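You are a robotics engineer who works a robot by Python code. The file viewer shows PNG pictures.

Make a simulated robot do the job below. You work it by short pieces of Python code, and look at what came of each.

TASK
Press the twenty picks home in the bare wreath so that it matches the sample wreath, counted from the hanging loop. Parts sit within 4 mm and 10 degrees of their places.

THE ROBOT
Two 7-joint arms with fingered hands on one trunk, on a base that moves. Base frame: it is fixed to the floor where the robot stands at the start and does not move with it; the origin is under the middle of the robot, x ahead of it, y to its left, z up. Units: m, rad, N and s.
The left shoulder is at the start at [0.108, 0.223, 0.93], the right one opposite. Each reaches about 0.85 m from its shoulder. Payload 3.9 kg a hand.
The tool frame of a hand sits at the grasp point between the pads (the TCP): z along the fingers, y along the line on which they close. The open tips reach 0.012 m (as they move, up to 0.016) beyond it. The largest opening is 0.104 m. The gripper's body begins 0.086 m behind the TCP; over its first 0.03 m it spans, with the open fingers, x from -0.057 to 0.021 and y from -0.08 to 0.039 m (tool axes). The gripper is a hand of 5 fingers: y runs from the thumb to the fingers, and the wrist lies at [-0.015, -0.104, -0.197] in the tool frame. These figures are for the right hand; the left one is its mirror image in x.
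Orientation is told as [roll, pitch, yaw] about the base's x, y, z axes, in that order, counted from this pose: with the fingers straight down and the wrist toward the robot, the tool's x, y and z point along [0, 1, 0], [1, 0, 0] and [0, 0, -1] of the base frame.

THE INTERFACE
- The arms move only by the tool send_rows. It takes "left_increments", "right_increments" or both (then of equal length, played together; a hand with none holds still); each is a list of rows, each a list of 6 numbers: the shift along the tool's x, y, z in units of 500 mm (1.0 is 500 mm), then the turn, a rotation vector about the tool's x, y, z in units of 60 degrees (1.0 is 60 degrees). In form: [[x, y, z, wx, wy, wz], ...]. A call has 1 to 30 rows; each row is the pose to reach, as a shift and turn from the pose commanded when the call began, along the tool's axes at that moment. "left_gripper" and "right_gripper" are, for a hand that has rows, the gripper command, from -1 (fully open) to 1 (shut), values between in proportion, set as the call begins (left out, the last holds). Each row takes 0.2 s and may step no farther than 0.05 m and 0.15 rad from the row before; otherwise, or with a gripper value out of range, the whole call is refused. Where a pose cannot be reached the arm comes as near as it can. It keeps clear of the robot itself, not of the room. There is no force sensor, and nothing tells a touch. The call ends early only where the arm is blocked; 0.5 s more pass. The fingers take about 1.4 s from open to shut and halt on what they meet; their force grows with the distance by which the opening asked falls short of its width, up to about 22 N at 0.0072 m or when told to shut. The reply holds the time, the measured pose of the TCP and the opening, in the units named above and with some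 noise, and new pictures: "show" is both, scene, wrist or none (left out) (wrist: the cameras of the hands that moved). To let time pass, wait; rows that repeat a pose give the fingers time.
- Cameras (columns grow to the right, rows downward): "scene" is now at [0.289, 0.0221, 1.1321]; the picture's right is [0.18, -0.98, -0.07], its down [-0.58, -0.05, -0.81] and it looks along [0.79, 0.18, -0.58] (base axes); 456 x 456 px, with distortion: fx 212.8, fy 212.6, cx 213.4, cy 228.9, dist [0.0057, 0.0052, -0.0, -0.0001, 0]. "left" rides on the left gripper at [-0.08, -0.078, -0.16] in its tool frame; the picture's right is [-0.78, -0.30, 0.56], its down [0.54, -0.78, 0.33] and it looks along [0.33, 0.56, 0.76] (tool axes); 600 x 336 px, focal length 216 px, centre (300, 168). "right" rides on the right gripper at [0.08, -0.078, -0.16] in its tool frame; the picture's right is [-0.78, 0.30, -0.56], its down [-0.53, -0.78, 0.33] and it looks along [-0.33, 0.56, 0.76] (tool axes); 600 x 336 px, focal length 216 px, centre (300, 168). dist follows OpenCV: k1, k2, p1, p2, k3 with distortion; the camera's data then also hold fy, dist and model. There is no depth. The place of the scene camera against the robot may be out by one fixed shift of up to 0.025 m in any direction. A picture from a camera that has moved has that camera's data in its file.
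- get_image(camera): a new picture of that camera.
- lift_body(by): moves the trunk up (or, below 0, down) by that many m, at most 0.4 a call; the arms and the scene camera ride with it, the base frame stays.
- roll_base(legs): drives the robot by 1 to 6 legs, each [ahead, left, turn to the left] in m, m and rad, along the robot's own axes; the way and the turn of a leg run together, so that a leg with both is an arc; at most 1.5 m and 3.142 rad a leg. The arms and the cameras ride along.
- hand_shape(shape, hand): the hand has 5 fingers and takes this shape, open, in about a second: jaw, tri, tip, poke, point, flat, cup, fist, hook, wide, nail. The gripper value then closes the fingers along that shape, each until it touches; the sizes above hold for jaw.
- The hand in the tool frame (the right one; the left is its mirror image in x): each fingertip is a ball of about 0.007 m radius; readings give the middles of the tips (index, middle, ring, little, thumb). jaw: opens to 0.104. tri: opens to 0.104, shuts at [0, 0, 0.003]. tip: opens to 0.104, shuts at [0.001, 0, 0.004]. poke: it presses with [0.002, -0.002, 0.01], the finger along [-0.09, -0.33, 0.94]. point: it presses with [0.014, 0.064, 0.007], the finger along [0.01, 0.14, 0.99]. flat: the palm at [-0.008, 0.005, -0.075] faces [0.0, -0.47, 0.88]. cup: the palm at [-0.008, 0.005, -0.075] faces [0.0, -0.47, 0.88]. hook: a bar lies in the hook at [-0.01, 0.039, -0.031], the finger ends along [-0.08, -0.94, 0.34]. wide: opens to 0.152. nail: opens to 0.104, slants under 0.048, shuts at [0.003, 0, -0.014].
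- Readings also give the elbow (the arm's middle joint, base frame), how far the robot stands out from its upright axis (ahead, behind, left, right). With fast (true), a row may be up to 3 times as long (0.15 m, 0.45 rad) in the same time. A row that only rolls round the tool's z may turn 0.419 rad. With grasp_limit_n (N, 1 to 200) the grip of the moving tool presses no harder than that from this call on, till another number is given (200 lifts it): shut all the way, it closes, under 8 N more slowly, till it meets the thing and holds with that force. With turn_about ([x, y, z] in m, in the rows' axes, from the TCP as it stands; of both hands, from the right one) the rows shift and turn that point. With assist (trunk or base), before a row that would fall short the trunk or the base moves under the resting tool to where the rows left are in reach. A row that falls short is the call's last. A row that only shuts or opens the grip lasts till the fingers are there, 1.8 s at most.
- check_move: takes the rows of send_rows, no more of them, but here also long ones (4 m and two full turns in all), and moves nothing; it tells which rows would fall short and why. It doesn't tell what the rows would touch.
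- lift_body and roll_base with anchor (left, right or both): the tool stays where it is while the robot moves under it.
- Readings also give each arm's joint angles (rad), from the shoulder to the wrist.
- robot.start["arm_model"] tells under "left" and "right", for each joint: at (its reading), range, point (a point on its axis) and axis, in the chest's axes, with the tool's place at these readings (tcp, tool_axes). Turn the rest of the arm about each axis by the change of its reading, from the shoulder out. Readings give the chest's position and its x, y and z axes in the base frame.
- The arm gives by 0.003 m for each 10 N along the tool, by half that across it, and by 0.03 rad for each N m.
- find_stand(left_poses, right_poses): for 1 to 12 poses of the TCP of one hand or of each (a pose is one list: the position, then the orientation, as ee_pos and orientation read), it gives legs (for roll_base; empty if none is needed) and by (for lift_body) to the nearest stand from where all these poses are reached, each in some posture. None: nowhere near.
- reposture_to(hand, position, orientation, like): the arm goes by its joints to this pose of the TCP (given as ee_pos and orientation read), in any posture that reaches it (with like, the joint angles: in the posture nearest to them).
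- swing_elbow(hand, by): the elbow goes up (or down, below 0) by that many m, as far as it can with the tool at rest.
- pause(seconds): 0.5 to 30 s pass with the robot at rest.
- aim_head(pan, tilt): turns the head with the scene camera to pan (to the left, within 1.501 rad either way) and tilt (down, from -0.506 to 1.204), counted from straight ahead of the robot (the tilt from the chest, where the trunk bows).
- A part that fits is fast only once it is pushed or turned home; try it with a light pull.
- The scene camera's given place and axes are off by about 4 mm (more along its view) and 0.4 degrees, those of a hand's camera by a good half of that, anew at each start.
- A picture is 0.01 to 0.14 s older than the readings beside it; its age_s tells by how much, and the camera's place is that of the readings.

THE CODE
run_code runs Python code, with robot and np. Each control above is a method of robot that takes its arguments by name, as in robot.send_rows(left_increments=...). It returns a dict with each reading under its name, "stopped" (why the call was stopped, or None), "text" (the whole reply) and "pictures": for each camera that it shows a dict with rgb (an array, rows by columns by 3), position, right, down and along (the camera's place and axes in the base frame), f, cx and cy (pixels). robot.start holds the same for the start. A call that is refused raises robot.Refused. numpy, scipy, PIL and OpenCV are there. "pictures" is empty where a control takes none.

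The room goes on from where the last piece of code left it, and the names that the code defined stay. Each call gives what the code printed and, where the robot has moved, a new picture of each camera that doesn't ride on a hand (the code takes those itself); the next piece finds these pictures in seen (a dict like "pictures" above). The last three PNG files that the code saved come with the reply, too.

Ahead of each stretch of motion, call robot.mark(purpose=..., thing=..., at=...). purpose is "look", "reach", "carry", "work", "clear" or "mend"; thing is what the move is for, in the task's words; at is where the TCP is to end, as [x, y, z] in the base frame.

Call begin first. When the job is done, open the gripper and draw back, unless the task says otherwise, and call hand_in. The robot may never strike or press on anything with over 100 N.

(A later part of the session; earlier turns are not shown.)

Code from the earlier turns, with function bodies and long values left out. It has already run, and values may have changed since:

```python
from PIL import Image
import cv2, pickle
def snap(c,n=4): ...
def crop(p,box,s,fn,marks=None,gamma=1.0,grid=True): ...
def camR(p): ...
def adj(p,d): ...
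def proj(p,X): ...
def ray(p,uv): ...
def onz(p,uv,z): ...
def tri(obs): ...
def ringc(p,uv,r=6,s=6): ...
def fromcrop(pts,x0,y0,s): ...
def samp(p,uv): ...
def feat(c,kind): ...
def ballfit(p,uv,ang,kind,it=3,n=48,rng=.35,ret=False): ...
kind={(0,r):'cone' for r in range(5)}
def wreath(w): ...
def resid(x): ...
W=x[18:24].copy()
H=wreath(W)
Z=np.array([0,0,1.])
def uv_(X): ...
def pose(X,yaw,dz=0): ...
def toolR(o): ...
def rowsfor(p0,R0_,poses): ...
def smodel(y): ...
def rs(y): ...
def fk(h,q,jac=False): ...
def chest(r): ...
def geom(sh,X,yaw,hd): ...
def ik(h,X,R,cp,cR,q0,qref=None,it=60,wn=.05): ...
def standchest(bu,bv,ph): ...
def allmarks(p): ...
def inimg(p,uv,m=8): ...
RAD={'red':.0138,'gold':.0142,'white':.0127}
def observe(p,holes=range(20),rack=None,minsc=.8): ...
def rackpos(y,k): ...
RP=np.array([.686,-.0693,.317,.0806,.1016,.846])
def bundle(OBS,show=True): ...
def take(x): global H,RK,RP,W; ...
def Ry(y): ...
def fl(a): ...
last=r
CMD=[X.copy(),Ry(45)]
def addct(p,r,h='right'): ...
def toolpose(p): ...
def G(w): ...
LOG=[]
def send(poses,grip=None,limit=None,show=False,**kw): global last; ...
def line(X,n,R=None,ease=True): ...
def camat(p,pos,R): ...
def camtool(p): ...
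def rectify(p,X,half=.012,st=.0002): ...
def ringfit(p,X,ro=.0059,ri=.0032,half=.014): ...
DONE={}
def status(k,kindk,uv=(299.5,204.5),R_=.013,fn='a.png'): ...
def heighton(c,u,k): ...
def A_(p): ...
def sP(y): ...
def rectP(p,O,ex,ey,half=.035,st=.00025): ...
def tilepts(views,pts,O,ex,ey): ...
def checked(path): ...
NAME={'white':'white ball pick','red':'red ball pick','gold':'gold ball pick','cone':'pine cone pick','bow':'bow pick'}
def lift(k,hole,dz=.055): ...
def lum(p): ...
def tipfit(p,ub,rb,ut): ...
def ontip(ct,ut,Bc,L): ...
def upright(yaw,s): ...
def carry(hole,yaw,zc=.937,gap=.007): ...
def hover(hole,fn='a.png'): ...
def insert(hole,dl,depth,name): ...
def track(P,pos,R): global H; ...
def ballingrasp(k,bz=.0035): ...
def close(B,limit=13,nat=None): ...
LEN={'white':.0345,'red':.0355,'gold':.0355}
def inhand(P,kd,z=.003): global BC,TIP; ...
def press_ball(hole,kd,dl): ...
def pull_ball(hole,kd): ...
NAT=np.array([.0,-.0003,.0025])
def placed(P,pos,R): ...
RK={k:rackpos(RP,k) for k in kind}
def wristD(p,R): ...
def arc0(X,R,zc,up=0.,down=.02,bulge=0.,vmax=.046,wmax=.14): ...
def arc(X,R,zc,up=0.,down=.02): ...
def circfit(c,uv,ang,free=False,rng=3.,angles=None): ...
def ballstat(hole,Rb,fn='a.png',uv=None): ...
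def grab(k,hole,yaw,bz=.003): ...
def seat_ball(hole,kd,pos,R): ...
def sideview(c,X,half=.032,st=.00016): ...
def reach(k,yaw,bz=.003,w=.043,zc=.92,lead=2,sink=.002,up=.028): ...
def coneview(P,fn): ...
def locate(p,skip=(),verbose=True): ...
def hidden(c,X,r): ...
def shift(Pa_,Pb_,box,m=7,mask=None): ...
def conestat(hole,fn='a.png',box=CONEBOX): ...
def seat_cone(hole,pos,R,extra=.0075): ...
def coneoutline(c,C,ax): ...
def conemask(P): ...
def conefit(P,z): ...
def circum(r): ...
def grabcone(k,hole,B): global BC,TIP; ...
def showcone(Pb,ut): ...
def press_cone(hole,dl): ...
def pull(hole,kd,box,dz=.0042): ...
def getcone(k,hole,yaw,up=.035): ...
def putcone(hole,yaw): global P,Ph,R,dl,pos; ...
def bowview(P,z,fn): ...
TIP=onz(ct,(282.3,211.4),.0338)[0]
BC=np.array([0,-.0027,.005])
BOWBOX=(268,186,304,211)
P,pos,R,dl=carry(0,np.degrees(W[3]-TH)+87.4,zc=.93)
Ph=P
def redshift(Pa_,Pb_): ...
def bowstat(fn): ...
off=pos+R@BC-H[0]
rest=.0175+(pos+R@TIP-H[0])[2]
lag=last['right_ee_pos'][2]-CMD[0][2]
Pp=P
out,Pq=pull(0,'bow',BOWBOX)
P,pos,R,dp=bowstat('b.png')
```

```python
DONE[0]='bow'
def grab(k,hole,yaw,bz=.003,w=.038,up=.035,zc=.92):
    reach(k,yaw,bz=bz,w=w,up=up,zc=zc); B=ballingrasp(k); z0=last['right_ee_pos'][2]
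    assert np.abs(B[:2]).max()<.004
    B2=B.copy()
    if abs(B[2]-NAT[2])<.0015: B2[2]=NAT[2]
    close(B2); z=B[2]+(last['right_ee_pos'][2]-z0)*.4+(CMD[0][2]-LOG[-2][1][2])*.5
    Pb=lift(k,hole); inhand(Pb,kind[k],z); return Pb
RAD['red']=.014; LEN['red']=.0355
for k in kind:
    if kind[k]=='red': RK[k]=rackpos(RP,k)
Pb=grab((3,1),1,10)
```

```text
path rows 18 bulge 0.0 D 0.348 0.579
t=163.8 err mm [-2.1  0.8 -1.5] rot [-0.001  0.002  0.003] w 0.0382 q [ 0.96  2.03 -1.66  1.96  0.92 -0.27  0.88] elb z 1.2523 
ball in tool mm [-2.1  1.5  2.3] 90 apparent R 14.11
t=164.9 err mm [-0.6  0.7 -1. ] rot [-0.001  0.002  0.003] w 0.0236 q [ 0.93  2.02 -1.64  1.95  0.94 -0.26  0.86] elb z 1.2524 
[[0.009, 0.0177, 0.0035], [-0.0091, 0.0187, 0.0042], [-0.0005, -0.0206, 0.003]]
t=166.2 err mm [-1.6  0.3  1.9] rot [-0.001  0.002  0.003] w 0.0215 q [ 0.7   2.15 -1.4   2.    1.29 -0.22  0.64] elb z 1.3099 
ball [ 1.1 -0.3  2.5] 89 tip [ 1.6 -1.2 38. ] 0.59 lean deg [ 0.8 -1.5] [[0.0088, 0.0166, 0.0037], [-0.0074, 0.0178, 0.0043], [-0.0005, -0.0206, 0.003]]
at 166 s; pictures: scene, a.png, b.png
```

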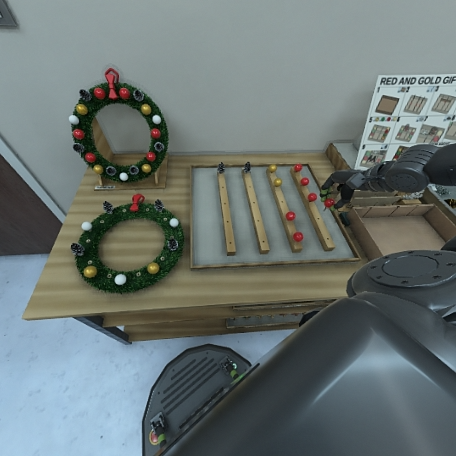

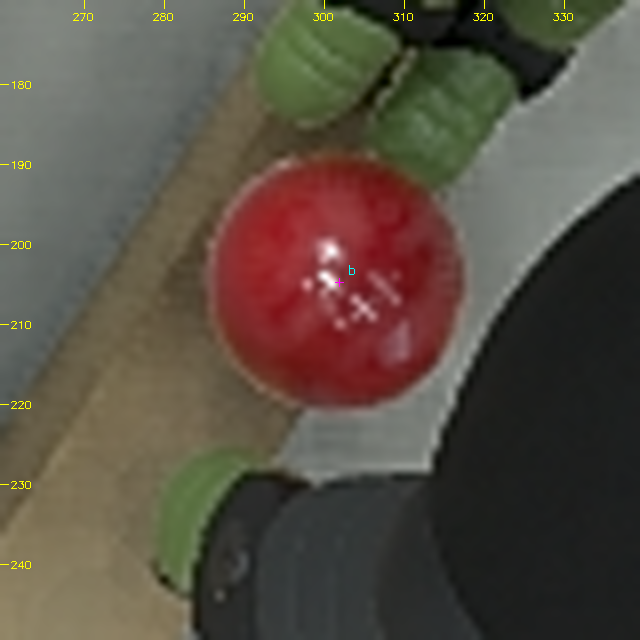

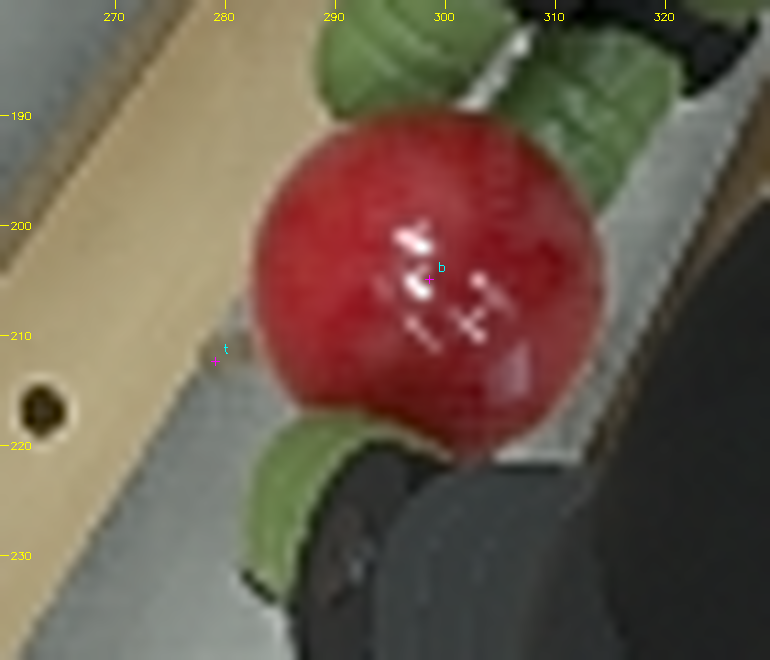

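```python
def hover(hole,fn='a.png'):
    P=snap('right',3); pos,R,ob=locate(P,skip=[hole]); c=camat(P,pos,R)
    uh,sc,_=ringfit(c,H[hole],half=.013); own=np.zeros(3)
    if uh is not None and sc>.7:
        own=onz(c,uh+[.15,-.05],H[hole][2])[0]-H[hole]
        if len([k for k in ob if k not in DONE])>=3: own*=.3
    dl=H[hole]+own-(pos+R@TIP); print('to go mm',(dl*1000).round(2),'own ring',None if uh is None else (uh-proj(c,H[hole])[0]).round(2),round(float(sc),2))
    crop(P,(245,165,340,250),9,fn,[(*proj(c,H[hole]+own)[0],'h'),(*proj(camtool(P),TIP)[0],'t'),(*proj(camtool(P),BC)[0],'b')],gamma=.7)
    return P,pos,R,dl
def pull_ball(hole,kd):
    out,Pq=pull(hole,kd,None)
    P,pos,R,h=ballstat(hole,RAD[kd],'b.png'); track(P,pos,R)
    if out>1.8: raise RuntimeError('came out?')
    DONE[hole]=kd
def ballshift(P,kd):
    ct=camtool(P); u0=proj(ct,BC)[0]; return circfit(ct,u0,RAD[kd]/np.linalg.norm(BC-ct['position']),rng=2)[0]-u0
inhand(Pb,'red',.0032)
P,pos,R,dl=carry(1,-12,zc=.938,gap=.009); placed(P,pos,R); print('shift in hand',ballshift(P,'red'))
```

```text
ball [0.8 0.1 3.2] 88 tip [ 1.3 -1.  38.7] 0.58 lean deg [ 0.9 -1.7] [[0.0088, 0.0166, 0.0037], [-0.0074, 0.0178, 0.0043], [-0.0005, -0.0206, 0.003]]
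path rows 16 bulge 0.0 D 0.308 0.515
t=170.5 err mm [-0.2  0.2  2.6] rot [ 0.001 -0.001  0.006] w 0.0214 q [ 1.15  0.35 -1.19  1.39  0.43 -1.74  1.58] elb z 1.0469 
marks [3, 17, 19, 'b4'] vs meas mm [ 0.1 -0.1 -0.1] rot [ 0.0009 -0.0002  0.0007] rms 0.21
to go mm [  0.5   -0.15 -11.81] own ring [-0.21  0.15] 0.89
placed (height, side, n) {4: [17.3, 0.0, 90]}
shift in hand [-0.2272 -0.1845]
at 170 s; pictures: scene, b.png, a.png
```

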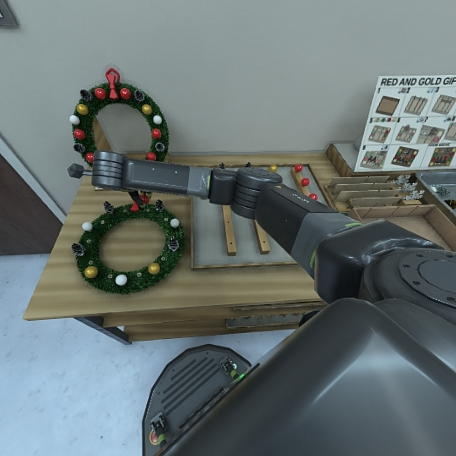

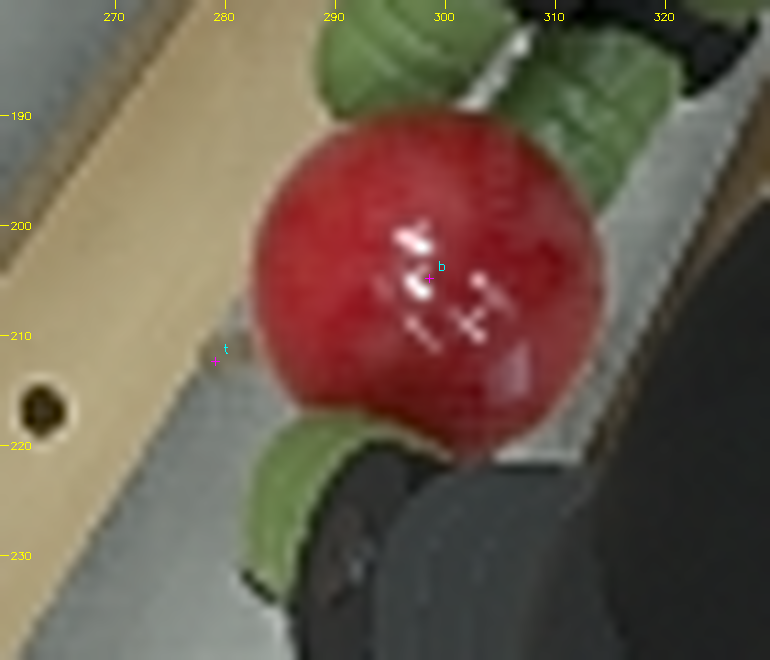

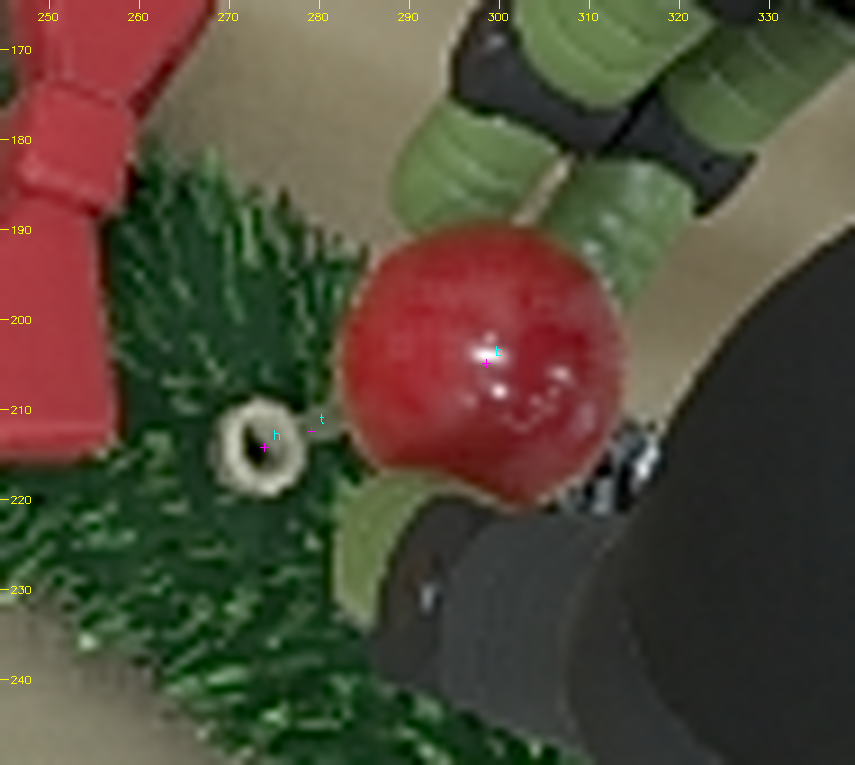

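```python
c=camat(P,pos,R); e0=np.array([np.cos(W[3]),np.sin(W[3]),0]); e1=np.cross(Z,e0)
im=np.ascontiguousarray(rectP(c,H[0]+[0,0,.016],e0,-e1,.045,.0001)); im=(255*(im/255.)**.75).astype(np.uint8)
cv2.line(im,(0,450),(900,450),(0,255,255),1); cv2.line(im,(450,0),(450,900),(0,255,255),1); Image.fromarray(im).save('c.png')
press_ball(1,'red',dl)
```

```text
t=171.8 err mm [-0.  -0.8  0.5] rot [ 0.003 -0.001 -0.004] w 0.0214 q [ 1.12  0.34 -1.2   1.37  0.4  -1.71  1.59] elb z 1.0402 
marks [3, 17, 19, 'b4'] vs meas mm [-0.8 -0.7  0.4] rot [0.0015 0.0002 0.002 ] rms 0.18
TCP-hole mm [-0.3 -2.3 28.8] ball px [298.46 204.65] 88 slip px [-0.1 -0.1] ball over rim, side [26.6 -1.2]
t=173.0 err mm [-0.2  0.6  7.1] rot [ 0.008 -0.001 -0.002] w 0.0206 q [ 1.11  0.34 -1.2   1.35  0.39 -1.68  1.6 ] elb z 1.0309 
marks [3, 17, 19, 'b4'] vs meas mm [-0.7 -1.1  0. ] rot [ 0.0005 -0.0001  0.0016] rms 0.15
TCP-hole mm [-0.  -1.3 20. ] ball px [300.25 204.95] 77 slip px [1.7 0.2] ball over rim, side [19.7 -1.1]
Traceback (most recent call last):
  File "code80", line 4, in <module>
    press_ball(1,'red',dl)
    ~~~~~~~~~~^^^^^^^^^^^^
  File "code44", line 7, in press_ball
    return seat_ball(hole,kd,pos,R)
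  File "code52", line 6, in seat_ball
    if h>home*1000+1.6: raise RuntimeError('not home')
                        ^^^^^^^^^^^^^^^^^^^^^^^^^^^^^^
RuntimeError: not home
at 173 s; pictures: scene, c.png, a.png
```

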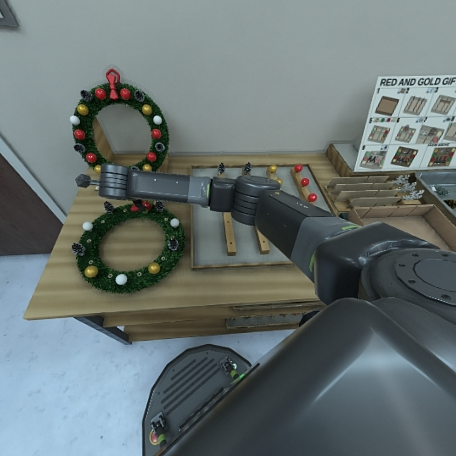

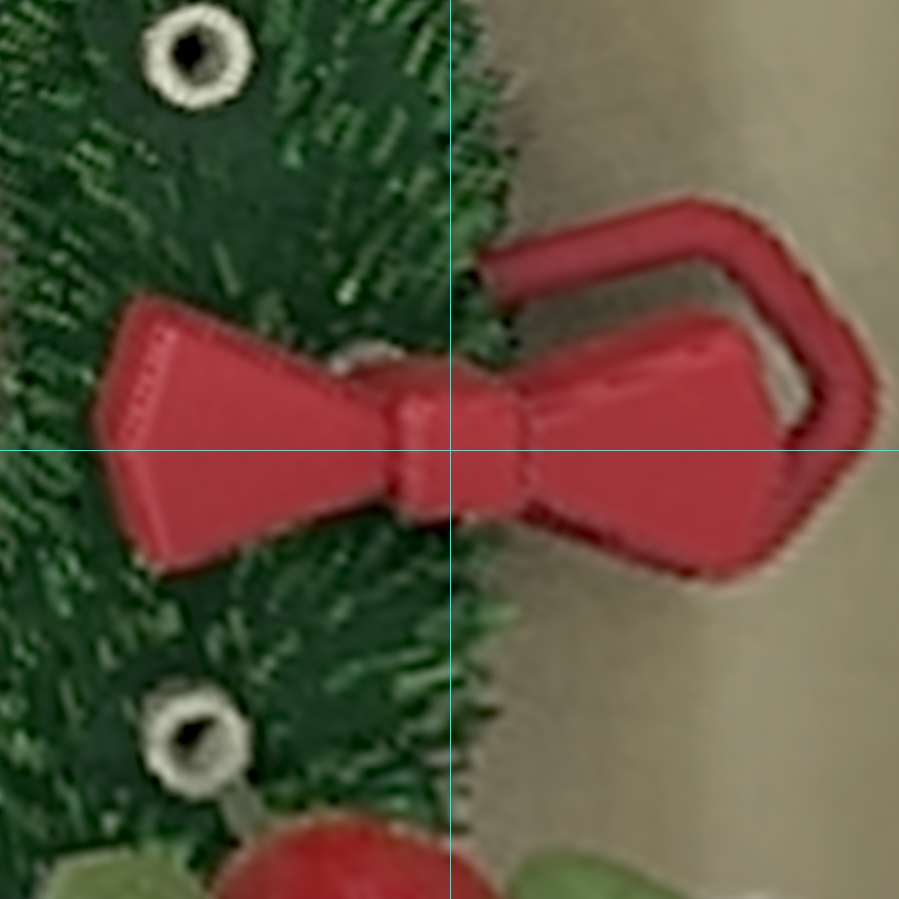

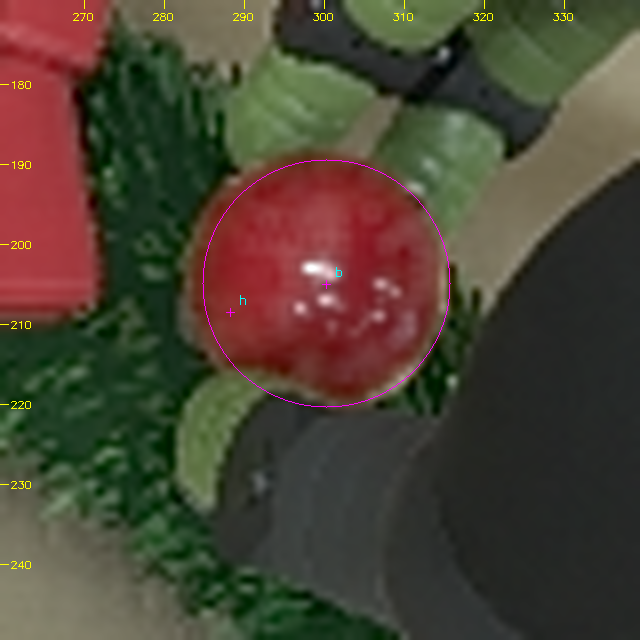

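```python
_circ=circfit
def redcirc(c,uv,ang):
    f=np.clip((c['rgb'][...,0]-c['rgb'][...,1]+10)/(c['rgb'].sum(2)+30),0,.25)*900+8
    return _circ(c|{'rgb':np.repeat(f[...,None],3,2)},uv,ang+.3/216,free=True,rng=3)
P=snap('right',4); pos,R,ob=locate(P,skip=[1]); c=camat(P,pos,R); ct=camtool(P)
for u,a,n in(redcirc(ct,(299.5,204.5),.014/.2),_circ(ct,(299.5,204.5),.0145/.2,free=True),_circ(ct,(299.5,204.5),.0145/.2)):
    print(u,a*.2,n,heighton(c,u,1))
ctb=camtool(Pb); print(redcirc(ctb,(299,204.5),.014/.2),_circ(ctb,(299,204.5),.0145/.2,free=True))
```

```text
marks [3, 17, 19, 'b4'] vs meas mm [-0.7 -1.1  0. ] rot [ 0.0005 -0.0001  0.0016] rms 0.15
[298.1597 204.1921] 0.01510808213341004 83 (np.float64(17.172234466846014), np.float64(0.24477229575803935))
[298.2951 204.2071] 0.014645345049919637 83 (np.float64(17.352956758446837), np.float64(0.18655648564003102))
[298.3072 204.1531] 0.014499999999999999 85 (np.float64(17.399564850377082), np.float64(0.22748334458067004))
(array([298.4482, 204.9637]), np.float64(0.07390140942147405), 89) (array([298.3986, 205.0236]), np.float64(0.07211355538854279), 88)
at 173 s; pictures: none, as the robot has not moved
```

```python
RAD['red']=.0145; LEN['red']=.036
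for k in kind:
    if kind[k]=='red': RK[k]=rackpos(RP,k)
pull_ball(1,'red')
Pb=grab((2,3),3,25)
```

```text
t=173.8 err mm [ 0.9  0.1 -0.9] rot [ 0.001  0.003 -0.004] w 0.0223 q [ 1.13  0.34 -1.22  1.36  0.42 -1.7   1.61] elb z 1.038 
hand rose 3.3 mm; wreath shift px [-0.22  0.23] 0.91 pick shift px [-2.11  0.03] -> came out -2.8 mm
marks [3, 17, 19, 'b4'] vs meas mm [-0.4 -0.4 -2. ] rot [0.0001 0.0004 0.0054] rms 0.33
TCP-hole mm [-0.  -0.7 21.5] ball px [297.7  204.83] 86 slip px [-0.8  0. ] ball over rim, side [17.2  0.3]
wreath [0.62   0.2216 0.8292 0.3156]
path rows 15 bulge 0.0 D 0.411 0.514
t=178.6 err mm [ 2.1 -0.2 -0.5] rot [0.003 0.001 0.001] w 0.0395 q [ 0.74  1.53 -1.07  1.45  1.56 -0.56  0.04] elb z 1.161 
ball in tool mm [ 0.4 -1.2  3.1] 68 apparent R 14.48
t=180.5 err mm [ 1.4 -0.5  1.1] rot [0.003 0.001 0.001] w 0.0233 q [ 0.73  1.53 -1.07  1.46  1.56 -0.55  0.04] elb z 1.1604 
[[0.0097, 0.0155, 0.0036], [-0.0088, 0.0177, 0.0033], [0.0005, -0.0205, 0.0026]]
t=181.7 err mm [-0.6  0.6  2. ] rot [ 0.001 -0.     0.001] w 0.0234 q [ 0.79  1.6  -1.    1.52  1.57 -0.68  0.05] elb z 1.1812 
ball [-0.2 -0.8  3.7] 73 tip [ 0.   0.5 39.7] 0.74 lean deg [0.4 2.1] [[0.0097, 0.0155, 0.0036], [-0.0088, 0.0177, 0.0033], [0.0005, -0.0197, 0.0026]]
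at 182 s; pictures: scene, a.png, b.png
```

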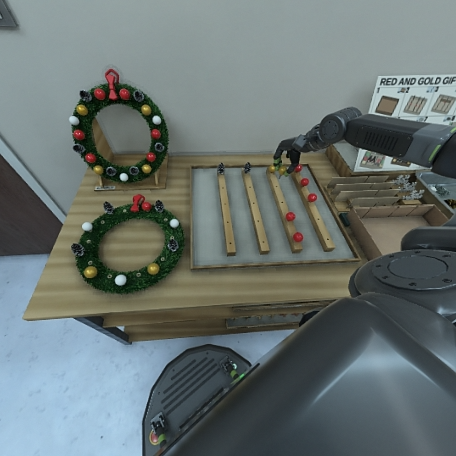

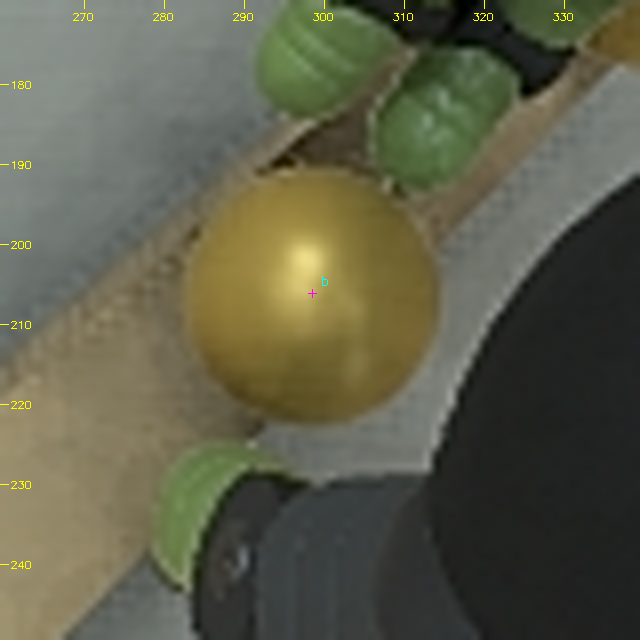

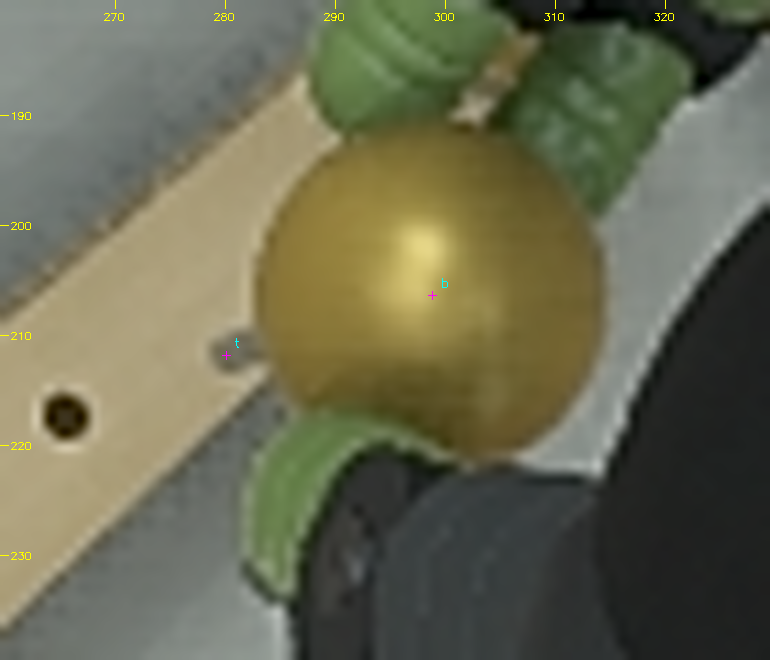

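```python
def putball(hole,kd,yaw,zc=.938):
    global P,pos,R,dl
    P,pos,R,dl=carry(hole,yaw,zc=zc,gap=.008); placed(P,pos,R); sh=ballshift(P,kd); print('shift in hand',sh.round(2))
    assert np.linalg.norm(dl[:2])<.005 and np.linalg.norm(sh)<.9
    Image.open('a.png').save('c.png')
    press_ball(hole,kd,dl)
putball(3,'gold',115)
```

```text
path rows 14 bulge 0.0 D 0.454 0.52
t=185.7 err mm [ 0.2 -1.1  0.8] rot [-0.    -0.005 -0.001] w 0.0231 q [ 1.12  0.7  -1.07  1.36  1.66 -1.28 -0.96] elb z 1.0635 
marks [5, 7, 9, 11, 13, 15, 'b4', 'b10', 'b8'] vs meas mm [0.4 2.6 1.3] rot [ 0.0006  0.0008 -0.0021] rms 0.69
to go mm [ -0.    -2.01 -10.24] own ring [0.04 0.01] 0.93
placed (height, side, n) {4: [16.5, -0.1, 90], 10: [16.9, -0.4, 89], 16: [17.5, -0.3, 87], 8: [18.4, -0.8, 71], 12: [17.6, -0.3, 81]}
shift in hand [0.78 0.03]
t=187.1 err mm [ 0.9 -0.5  1. ] rot [-0.    -0.005 -0.001] w 0.0231 q [ 1.09  0.69 -1.08  1.35  1.65 -1.25 -0.99] elb z 1.0581 
marks [5, 7, 9, 11, 13, 15, 'b4', 'b8', 'b12'] vs meas mm [-0.5  2.4  0.6] rot [-0.001   0.0005 -0.0018] rms 0.85
TCP-hole mm [-0.6  0.6 31.7] ball px [299.14 206.43] 78 slip px [0.4 0.1] ball over rim, side [28.7 -0.4]
t=188.3 err mm [-0.7  0.3  7.8] rot [ 0.005 -0.006 -0.004] w 0.0228 q [ 1.07  0.68 -1.08  1.33  1.64 -1.23 -1.  ] elb z 1.0507 
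marks [5, 7, 9, 11, 13, 15, 'b4', 'b8', 'b12'] vs meas mm [0.3 1.2 0.3] rot [-0.      0.0002 -0.0017] rms 0.94
TCP-hole mm [-1.3  1.  21.7] ball px [299.5  206.57] 69 slip px [0.7 0.3] ball over rim, side [19.7  0. ]
t=189.2 err mm [-1.1  0.1 -1.3] rot [-0.    -0.006 -0.003] w 0.0199 q [ 1.08  0.69 -1.08  1.35  1.64 -1.24 -0.98] elb z 1.0536 
hand rose 2.9 mm; wreath shift px [0.26 0.7 ] 0.97 pick shift px [-0.62  0.89] -> came out -1.5 mm
marks [5, 7, 9, 11, 13, 15, 'b4', 'b8', 'b12'] vs meas mm [ 2.6 -0.6 -0.1] rot [ 0.0021  0.0036 -0.0046] rms 0.91
TCP-hole mm [-1.9 -0.3 24.4] ball px [299.36 207.35] 72 slip px [0.6 1.1] ball over rim, side [19.9 -0.1]
wreath [0.6171 0.2218 0.8292 0.3201]
at 189 s; pictures: scene, c.png, a.png, b.png
```

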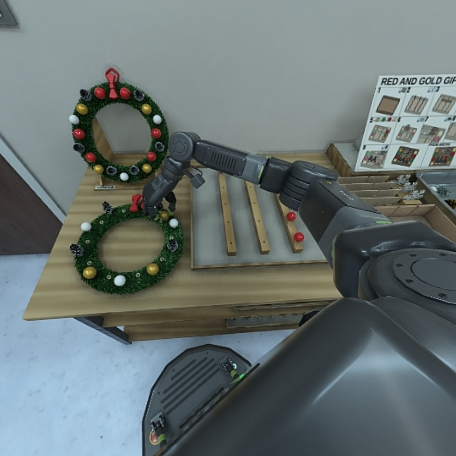

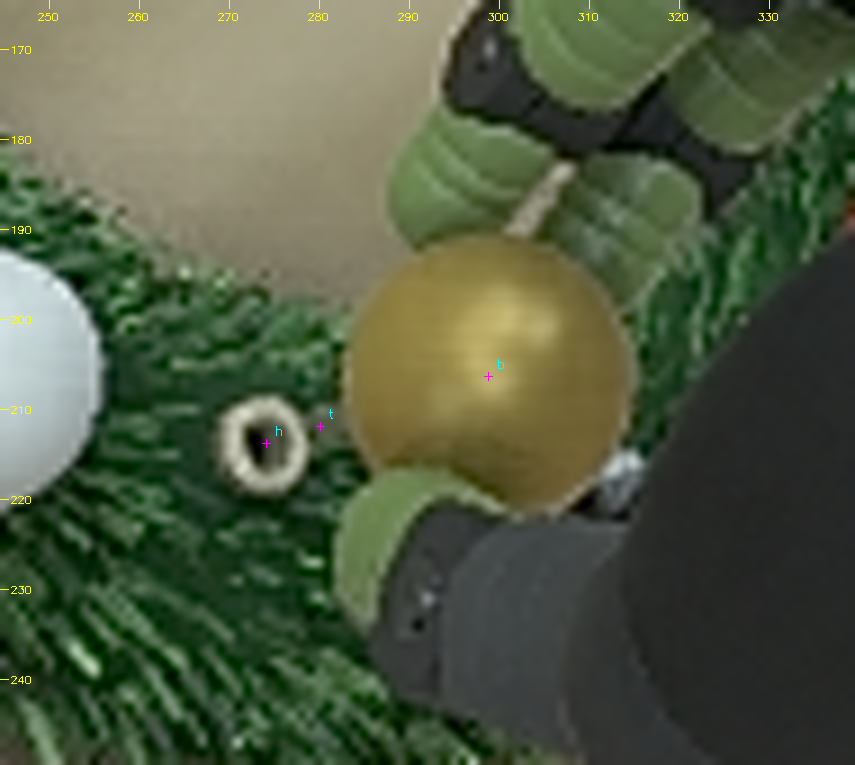

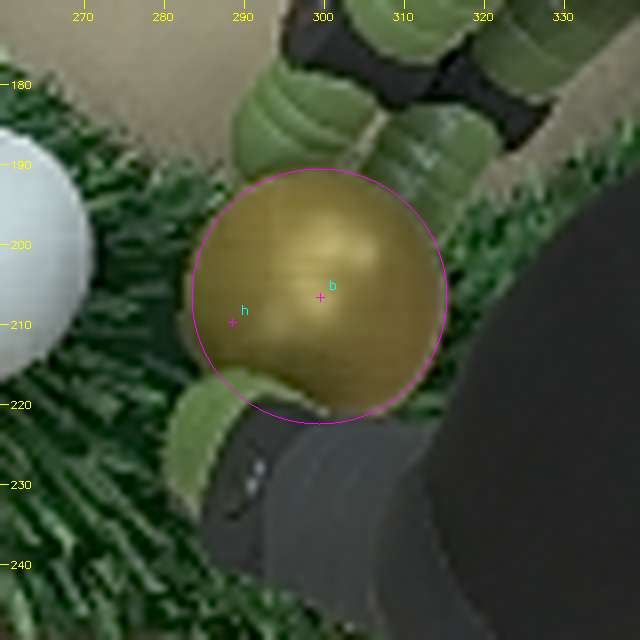

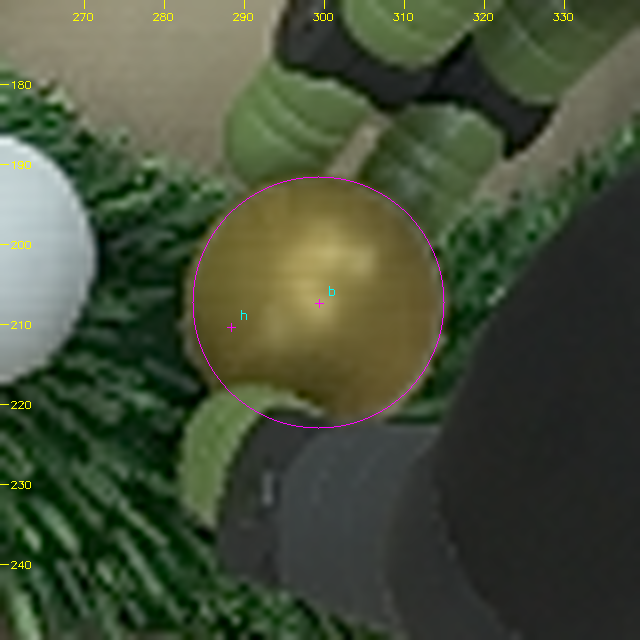

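```python
Pb=grab((2,0),5,45)
```

```text
path rows 14 bulge 0.0 D 0.312 0.518
t=193.0 err mm [-1.2 -1.6  0.7] rot [ 0.005  0.002 -0.005] w 0.0372 q [ 0.78  2.06 -1.6   2.18  1.84 -0.09 -0.46] elb z 1.2775 
ball in tool mm [0.9 0.5 3.1] 85 apparent R 14.31
t=194.7 err mm [ 0.2 -2.3 -0.1] rot [ 0.004  0.003 -0.005] w 0.024 q [ 0.75  2.06 -1.57  2.18  1.83 -0.08 -0.44] elb z 1.2819 
[[0.009, 0.0157, 0.0039], [-0.0094, 0.0175, 0.004], [0.0, -0.0208, 0.002]]
t=195.9 err mm [ 0.  -0.1 -0.5] rot [ 0.004  0.001 -0.002] w 0.024 q [ 0.88  2.18 -1.5   2.25  1.92 -0.28 -0.48] elb z 1.2951 
ball [-0.6 -0.4  2.8] 84 tip [-0.6  1.4 38.8] 0.74 lean deg [0.1 2.9] [[0.009, 0.0157, 0.0039], [-0.0094, 0.0175, 0.004], [0.0001, -0.0204, 0.0031]]
at 196 s; pictures: scene, a.png, b.png
```

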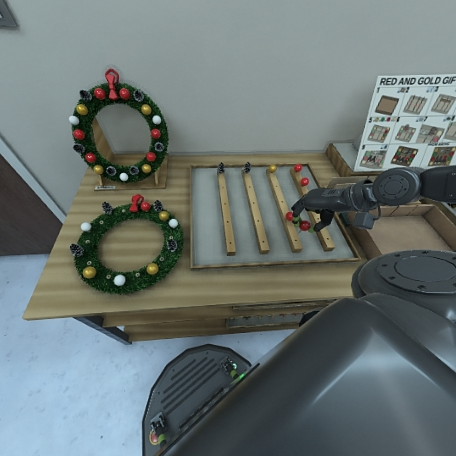

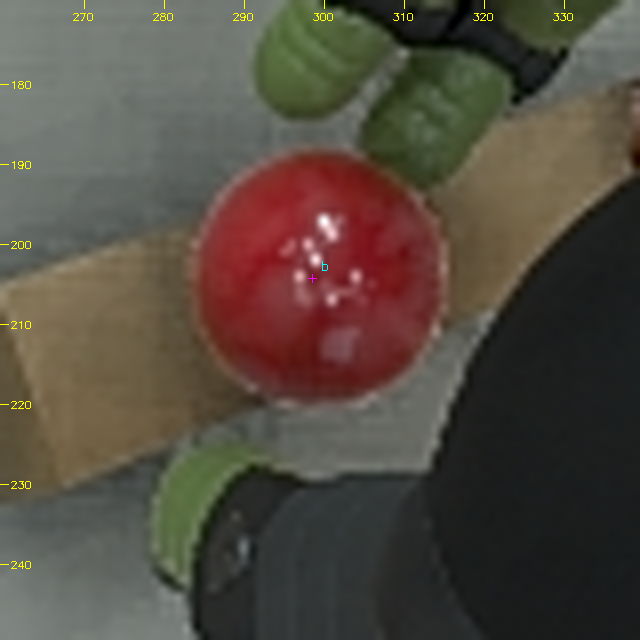

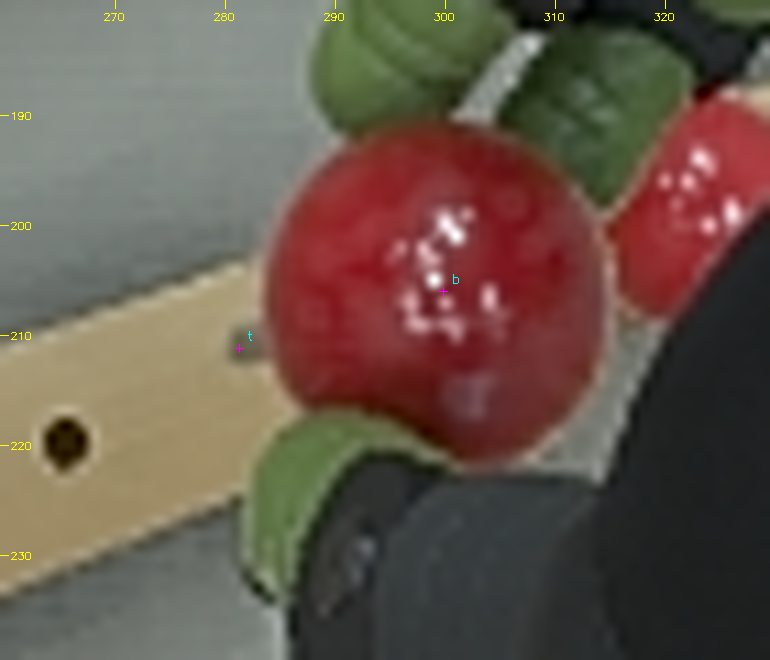

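```python
TIP=ontip(camtool(Pb),(281.7,211.0),BC,.036)
putball(5,'red',88)
```

```text
path rows 12 bulge 0.0 D 0.288 0.408
t=199.6 err mm [-3.   0.  -0.1] rot [0.001 0.005 0.005] w 0.0231 q [ 0.83  0.82 -0.87  1.89  1.22 -1.22 -0.17] elb z 1.022 
marks [7, 9, 11, 13, 15, 17, 'b10', 'b8', 'b12'] vs meas mm [0.  0.2 1.1] rot [ 0.0014 -0.0006 -0.0008] rms 0.66
to go mm [ 2.36  0.3  -8.29] own ring [-0.1   0.04] 0.77
placed (height, side, n) {10: [17.0, -0.3, 90], 16: [17.1, 0.0, 81], 8: [19.5, -0.3, 85], 12: [17.5, -0.4, 77]}
shift in hand [0.68 1.55]
Traceback (most recent call last):
  File "code85", line 2, in <module>
    putball(5,'red',88)
    ~~~~~~~^^^^^^^^^^^^
  File "code83", line 4, in putball
    assert np.linalg.norm(dl[:2])<.005 and np.linalg.norm(sh)<.9
           ^^^^^^^^^^^^^^^^^^^^^^^^^^^^^^^^^^^^^^^^^^^^^^^^^^^^^
AssertionError
at 200 s; pictures: scene, a.png
```

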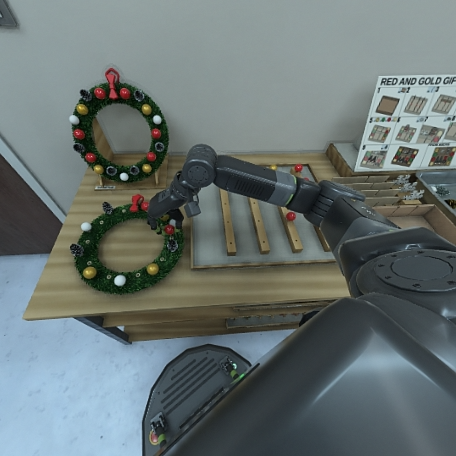

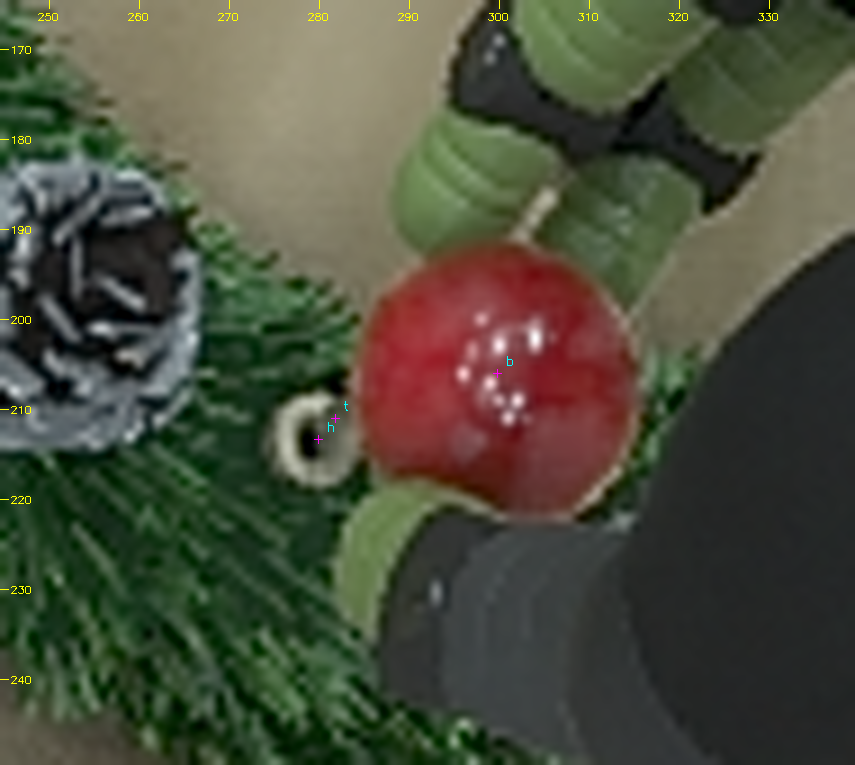

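```python
P=snap('right',8); ct=camtool(P); print(redcirc(ct,(300,206.5),.0143/.2),redcirc(camtool(Pb),(300,206.5),.0143/.2))
a=crop(P,(272,201,294,223),30,None,gamma=.55); b=crop(Pb,(272,201,294,223),30,None,gamma=.55); Image.fromarray(np.hstack([b,a])).save('a.png')
```

```text
(array([299.4063, 206.8946]), np.float64(0.07298805534929231), 83) (array([299.5446, 205.8219]), np.float64(0.07321064827833577), 84)
at 200 s; pictures: a.png
```

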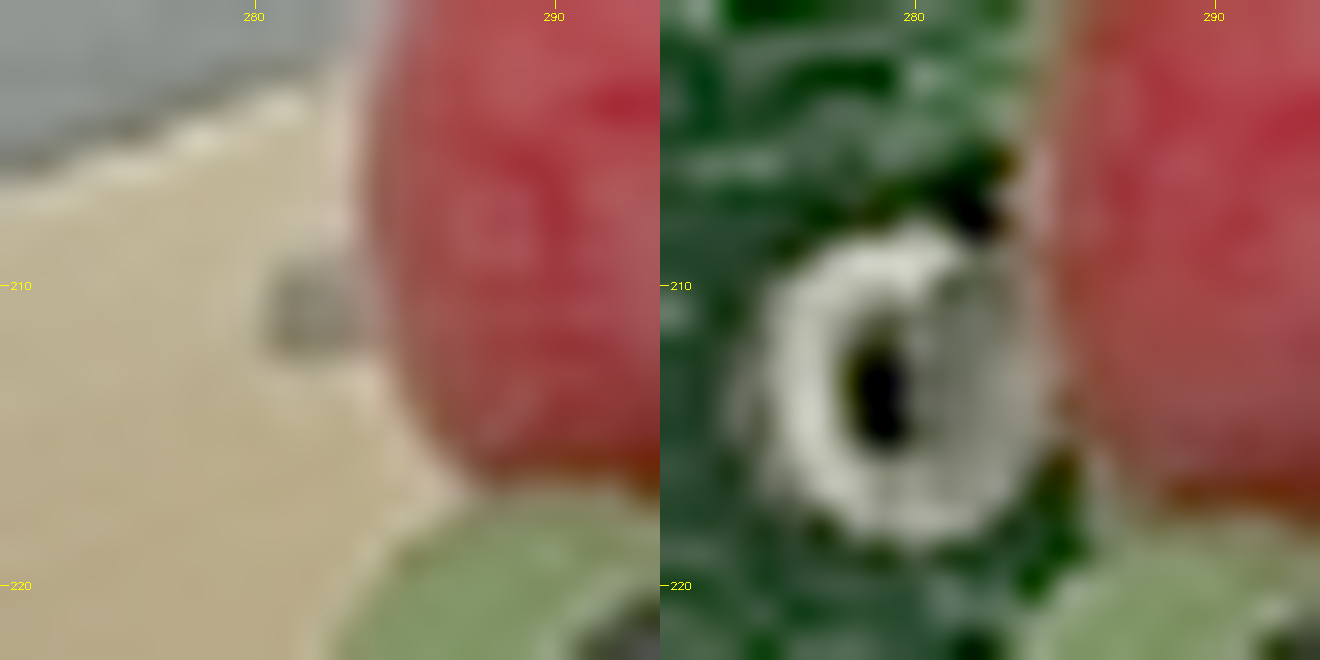

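```python
T0=TIP.copy(); BC=onz(ct,(299.6,206.9),.0033)[0]; TIP=ontip(ct,(281.8,211.3),BC,.036); dl=dl-R@(TIP-T0); print(dl)
press_ball(5,'red',dl)
```

```text
[ 0.002   0.0003 -0.0079]
t=201.1 err mm [ 0.3 -0.5  1.8] rot [0.001 0.005 0.005] w 0.0226 q [ 0.81  0.82 -0.87  1.86  1.21 -1.19 -0.2 ] elb z 1.0174 
marks [7, 9, 11, 13, 15, 17, 'b10', 'b8', 'b12'] vs meas mm [-1.4 -0.8  0.5] rot [ 0.0001  0.0004 -0.0009] rms 0.69
TCP-hole mm [ 0.5  0.1 32.8] ball px [300.01 207.46] 75 slip px [0.4 0.6] ball over rim, side [30.3 -2.6]
t=202.3 err mm [-0.8 -0.1  6.8] rot [0.004 0.002 0.007] w 0.021 q [ 0.8   0.82 -0.9   1.84  1.2  -1.15 -0.21] elb z 1.018 
marks [7, 9, 11, 13, 15, 17, 'b10', 'b8'] vs meas mm [-0.8 -0.5  1. ] rot [ 0.0001  0.0004 -0.0028] rms 0.57
TCP-hole mm [-0.6  0.7 21.3] ball px [300.73 207.5 ] 73 slip px [1.1 0.6] ball over rim, side [19.8 -1.6]
t=203.2 err mm [ 2.  -1.  -0.6] rot [-0.001  0.003  0.004] w 0.0217 q [ 0.81  0.82 -0.9   1.85  1.21 -1.16 -0.2 ] elb z 1.0172 
hand rose 3.6 mm; wreath shift px [0.29 0.38] 0.89 pick shift px [-0.46  0.03] -> came out -1.0 mm
marks [7, 9, 11, 13, 15, 17, 'b10', 'b8'] vs meas mm [-1.8 -1.5 -0.5] rot [ 0.0065  0.0006 -0.002 ] rms 0.75
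TCP-hole mm [-1.3 -0.2 23.6] ball px [300.36 207.31] 80 slip px [0.8 0.4] ball over rim, side [19.9 -1.2]
wreath [0.6187 0.2232 0.8292 0.3221]
at 203 s; pictures: scene, a.png, b.png
```

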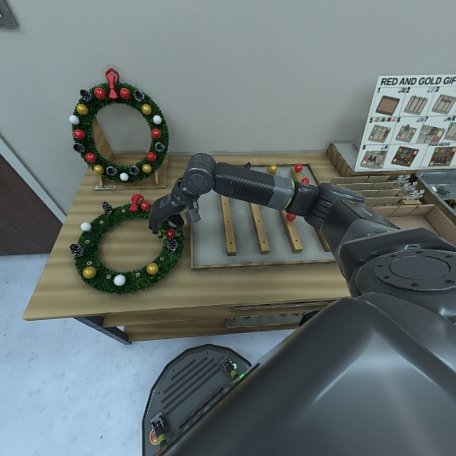

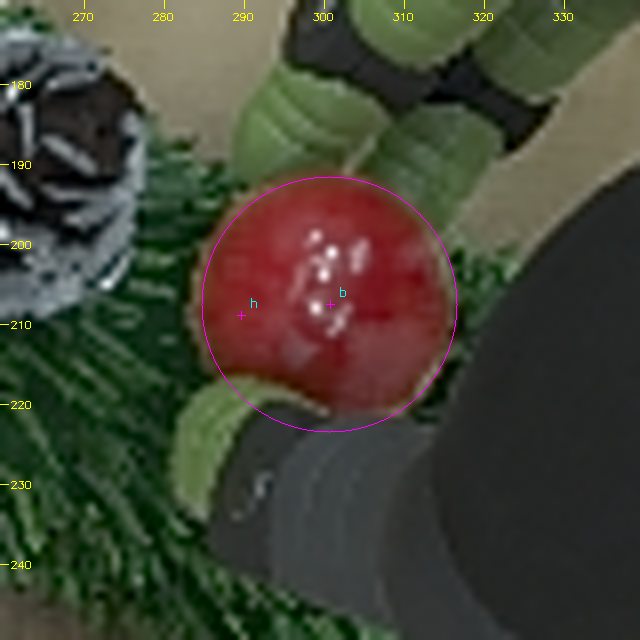

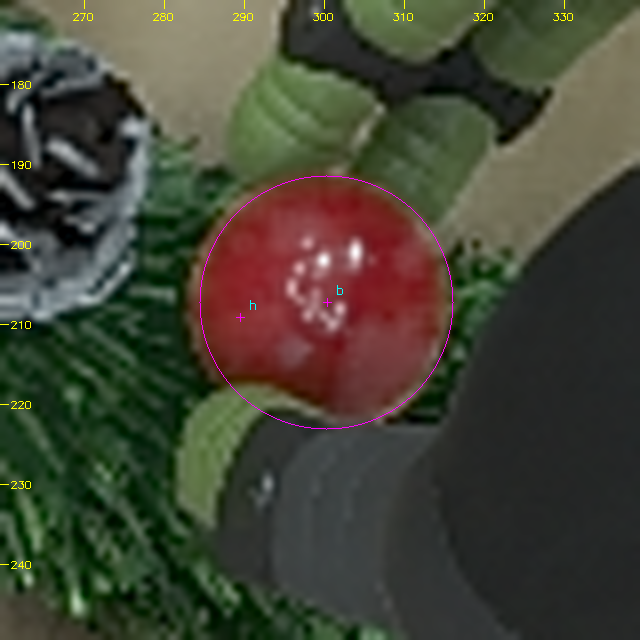

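```python
def circfit(c,uv,ang,free=False,rng=3.,angles=None):
    u,v=int(round(uv[0])),int(round(uv[1])); m=np.median(c['rgb'][max(v-4,0):v+5,max(u-4,0):u+5].reshape(-1,3),0)
    if m[0]>1.8*m[1] and not free:
        f=np.clip((c['rgb'][...,0]-c['rgb'][...,1]+10)/(c['rgb'].sum(2)+30),0,.25)*900+8
        uu,a,n=_circ(c|{'rgb':np.repeat(f[...,None],3,2)},uv,ang+.15/216,free=False,rng=rng); return uu,ang,n
    return _circ(c,uv,ang,free,rng)
P,pos,R,h=ballstat(5,.0145,None)
Pb=grab((2,1),7,20)
```

```text
marks [7, 9, 11, 13, 15, 17, 'b10', 'b8'] vs meas mm [-0.  -0.  -0.5] rot [ 0.0065  0.0006 -0.0001] rms 0.74
TCP-hole mm [-1.3 -0.2 23.6] ball px [298.98 206.42] 82 slip px [-0.6 -0.5] ball over rim, side [18.1 -0.1]
path rows 13 bulge 0.0 D 0.315 0.408
t=207.4 err mm [-0.2 -1.7  0. ] rot [-0.004  0.003  0.001] w 0.0386 q [ 0.78  1.91 -1.43  2.1   0.71 -0.38  1.07] elb z 1.2448 
ball in tool mm [0.4 0.7 3.1] 87 apparent R 14.35
t=208.5 err mm [ 0.8 -0.1 -0.7] rot [-0.004  0.003  0.001] w 0.0255 q [ 0.78  1.91 -1.43  2.09  0.71 -0.38  1.07] elb z 1.247 
[[0.0088, 0.0172, 0.0039], [-0.0093, 0.0203, 0.0034], [0.0002, -0.0236, 0.0028]]
t=209.8 err mm [ 0.5 -1.3 -0.1] rot [-0.005  0.002  0.001] w 0.0241 q [ 0.65  2.04 -1.21  2.16  1.   -0.38  0.89] elb z 1.2901 
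ball [-0.4 -0.7  2.9] 85 tip [ 0.6 -1.1 38.8] 0.67 lean deg [ 1.5 -0.6] [[0.0088, 0.0172, 0.0039], [-0.0084, 0.0192, 0.0038], [0.0002, -0.02, 0.0029]]
at 210 s; pictures: scene, a.png, b.png
```

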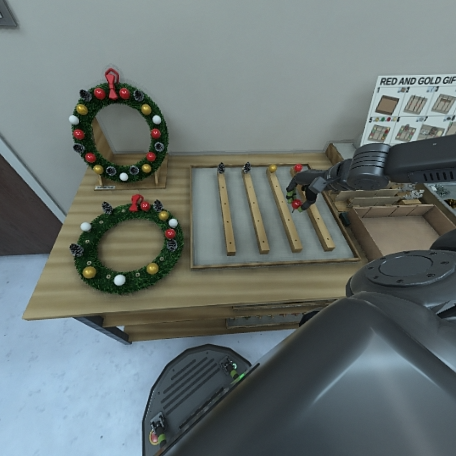

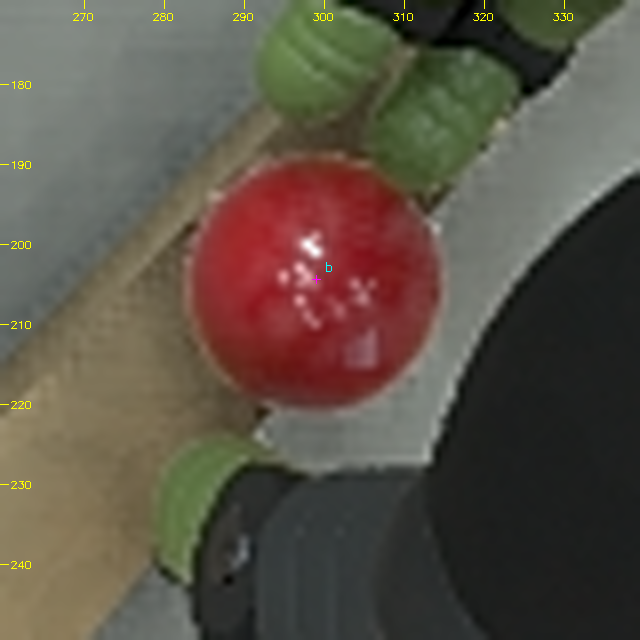

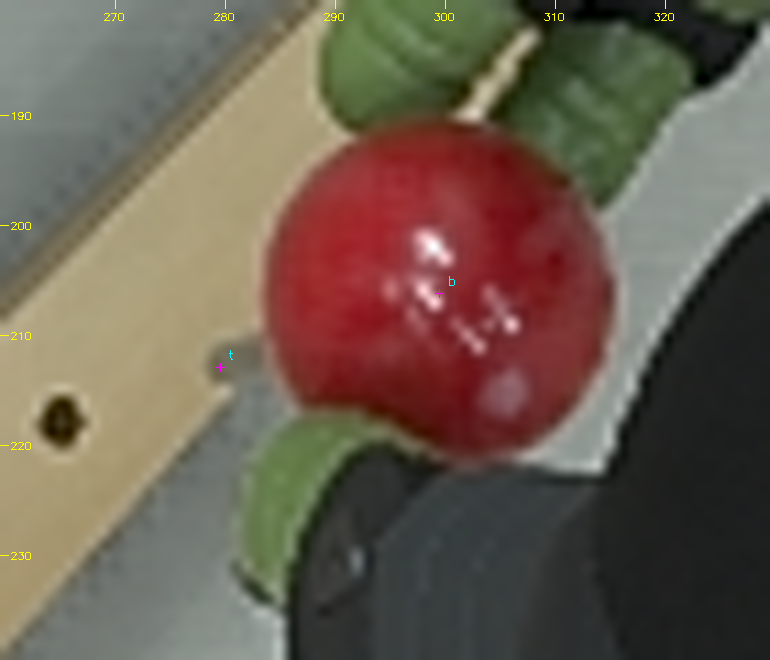

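```python
TIP=ontip(camtool(Pb),(279.9,212.5),BC,.036)
putball(7,'red',58)
```

```text
path rows 13 bulge 0.0 D 0.258 0.33
t=212.8 err mm [-0.6  0.6 -0.2] rot [ 0.001  0.003 -0.001] w 0.0246 q [ 0.81  0.75 -1.04  2.22  0.63 -1.37  0.76] elb z 1.004 
marks [9, 11, 13, 15, 17, 'b10', 'b8', 'b12'] vs meas mm [1.3 0.7 0.9] rot [ 0.001  -0.0018 -0.0016] rms 0.74
to go mm [-1.02 -1.28 -8.39] own ring [ 0.   -0.01] 0.88
placed (height, side, n) {4: [21.0, -3.8, 31], 10: [17.3, -0.0, 90], 16: [16.7, -0.4, 80], 8: [16.7, 0.3, 80], 12: [18.2, -0.6, 85]}
shift in hand [ 0.33 -0.18]
t=214.4 err mm [-1.2  0.5  0.8] rot [-0.002  0.005 -0.003] w 0.024 q [ 0.78  0.75 -1.06  2.2   0.59 -1.34  0.76] elb z 1.0027 
marks [9, 11, 13, 15, 17, 19, 'b10', 'b8', 'b12'] vs meas mm [1.6 0.7 0.2] rot [ 0.0022 -0.0013 -0.0003] rms 0.82
TCP-hole mm [-0.6  0.8 32.2] ball px [299.53 205.76] 83 slip px [ 0.1 -0.3] ball over rim, side [29.2  0.4]
t=215.6 err mm [-0.2  0.1  6.9] rot [ 0.006  0.003 -0.   ] w 0.0226 q [ 0.75  0.75 -1.07  2.18  0.56 -1.31  0.75] elb z 0.9965 
marks [9, 11, 13, 15, 17, 19, 'b10', 'b8', 'b12'] vs meas mm [0.7 0.8 0.5] rot [ 0.0003 -0.0001 -0.0021] rms 0.77
TCP-hole mm [-0.6  1.4 20.5] ball px [300.34 205.86] 85 slip px [ 0.9 -0.2] ball over rim, side [19.   0.6]
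t=216.5 err mm [ 0.4  2.1 -1.1] rot [-0.003  0.006 -0.002] w 0.0224 q [ 0.78  0.75 -1.08  2.18  0.57 -1.32  0.76] elb z 1.0004 
hand rose 3.1 mm; wreath shift px [-0.36 -0.07] 0.95 pick shift px [-1.08  0.11] -> came out -1.2 mm
marks [9, 11, 13, 15, 17, 19, 'b10', 'b8', 'b12'] vs meas mm [ 1.2 -1.7 -0.6] rot [ 0.0004 -0.0009  0.0033] rms 0.82
TCP-hole mm [-1.   0.9 22.5] ball px [299.31 205.96] 84 slip px [-0.1 -0.1] ball over rim, side [18.7  0.6]
wreath [0.6179 0.2247 0.8292 0.3188]
at 217 s; pictures: scene, c.png, a.png, b.png
```

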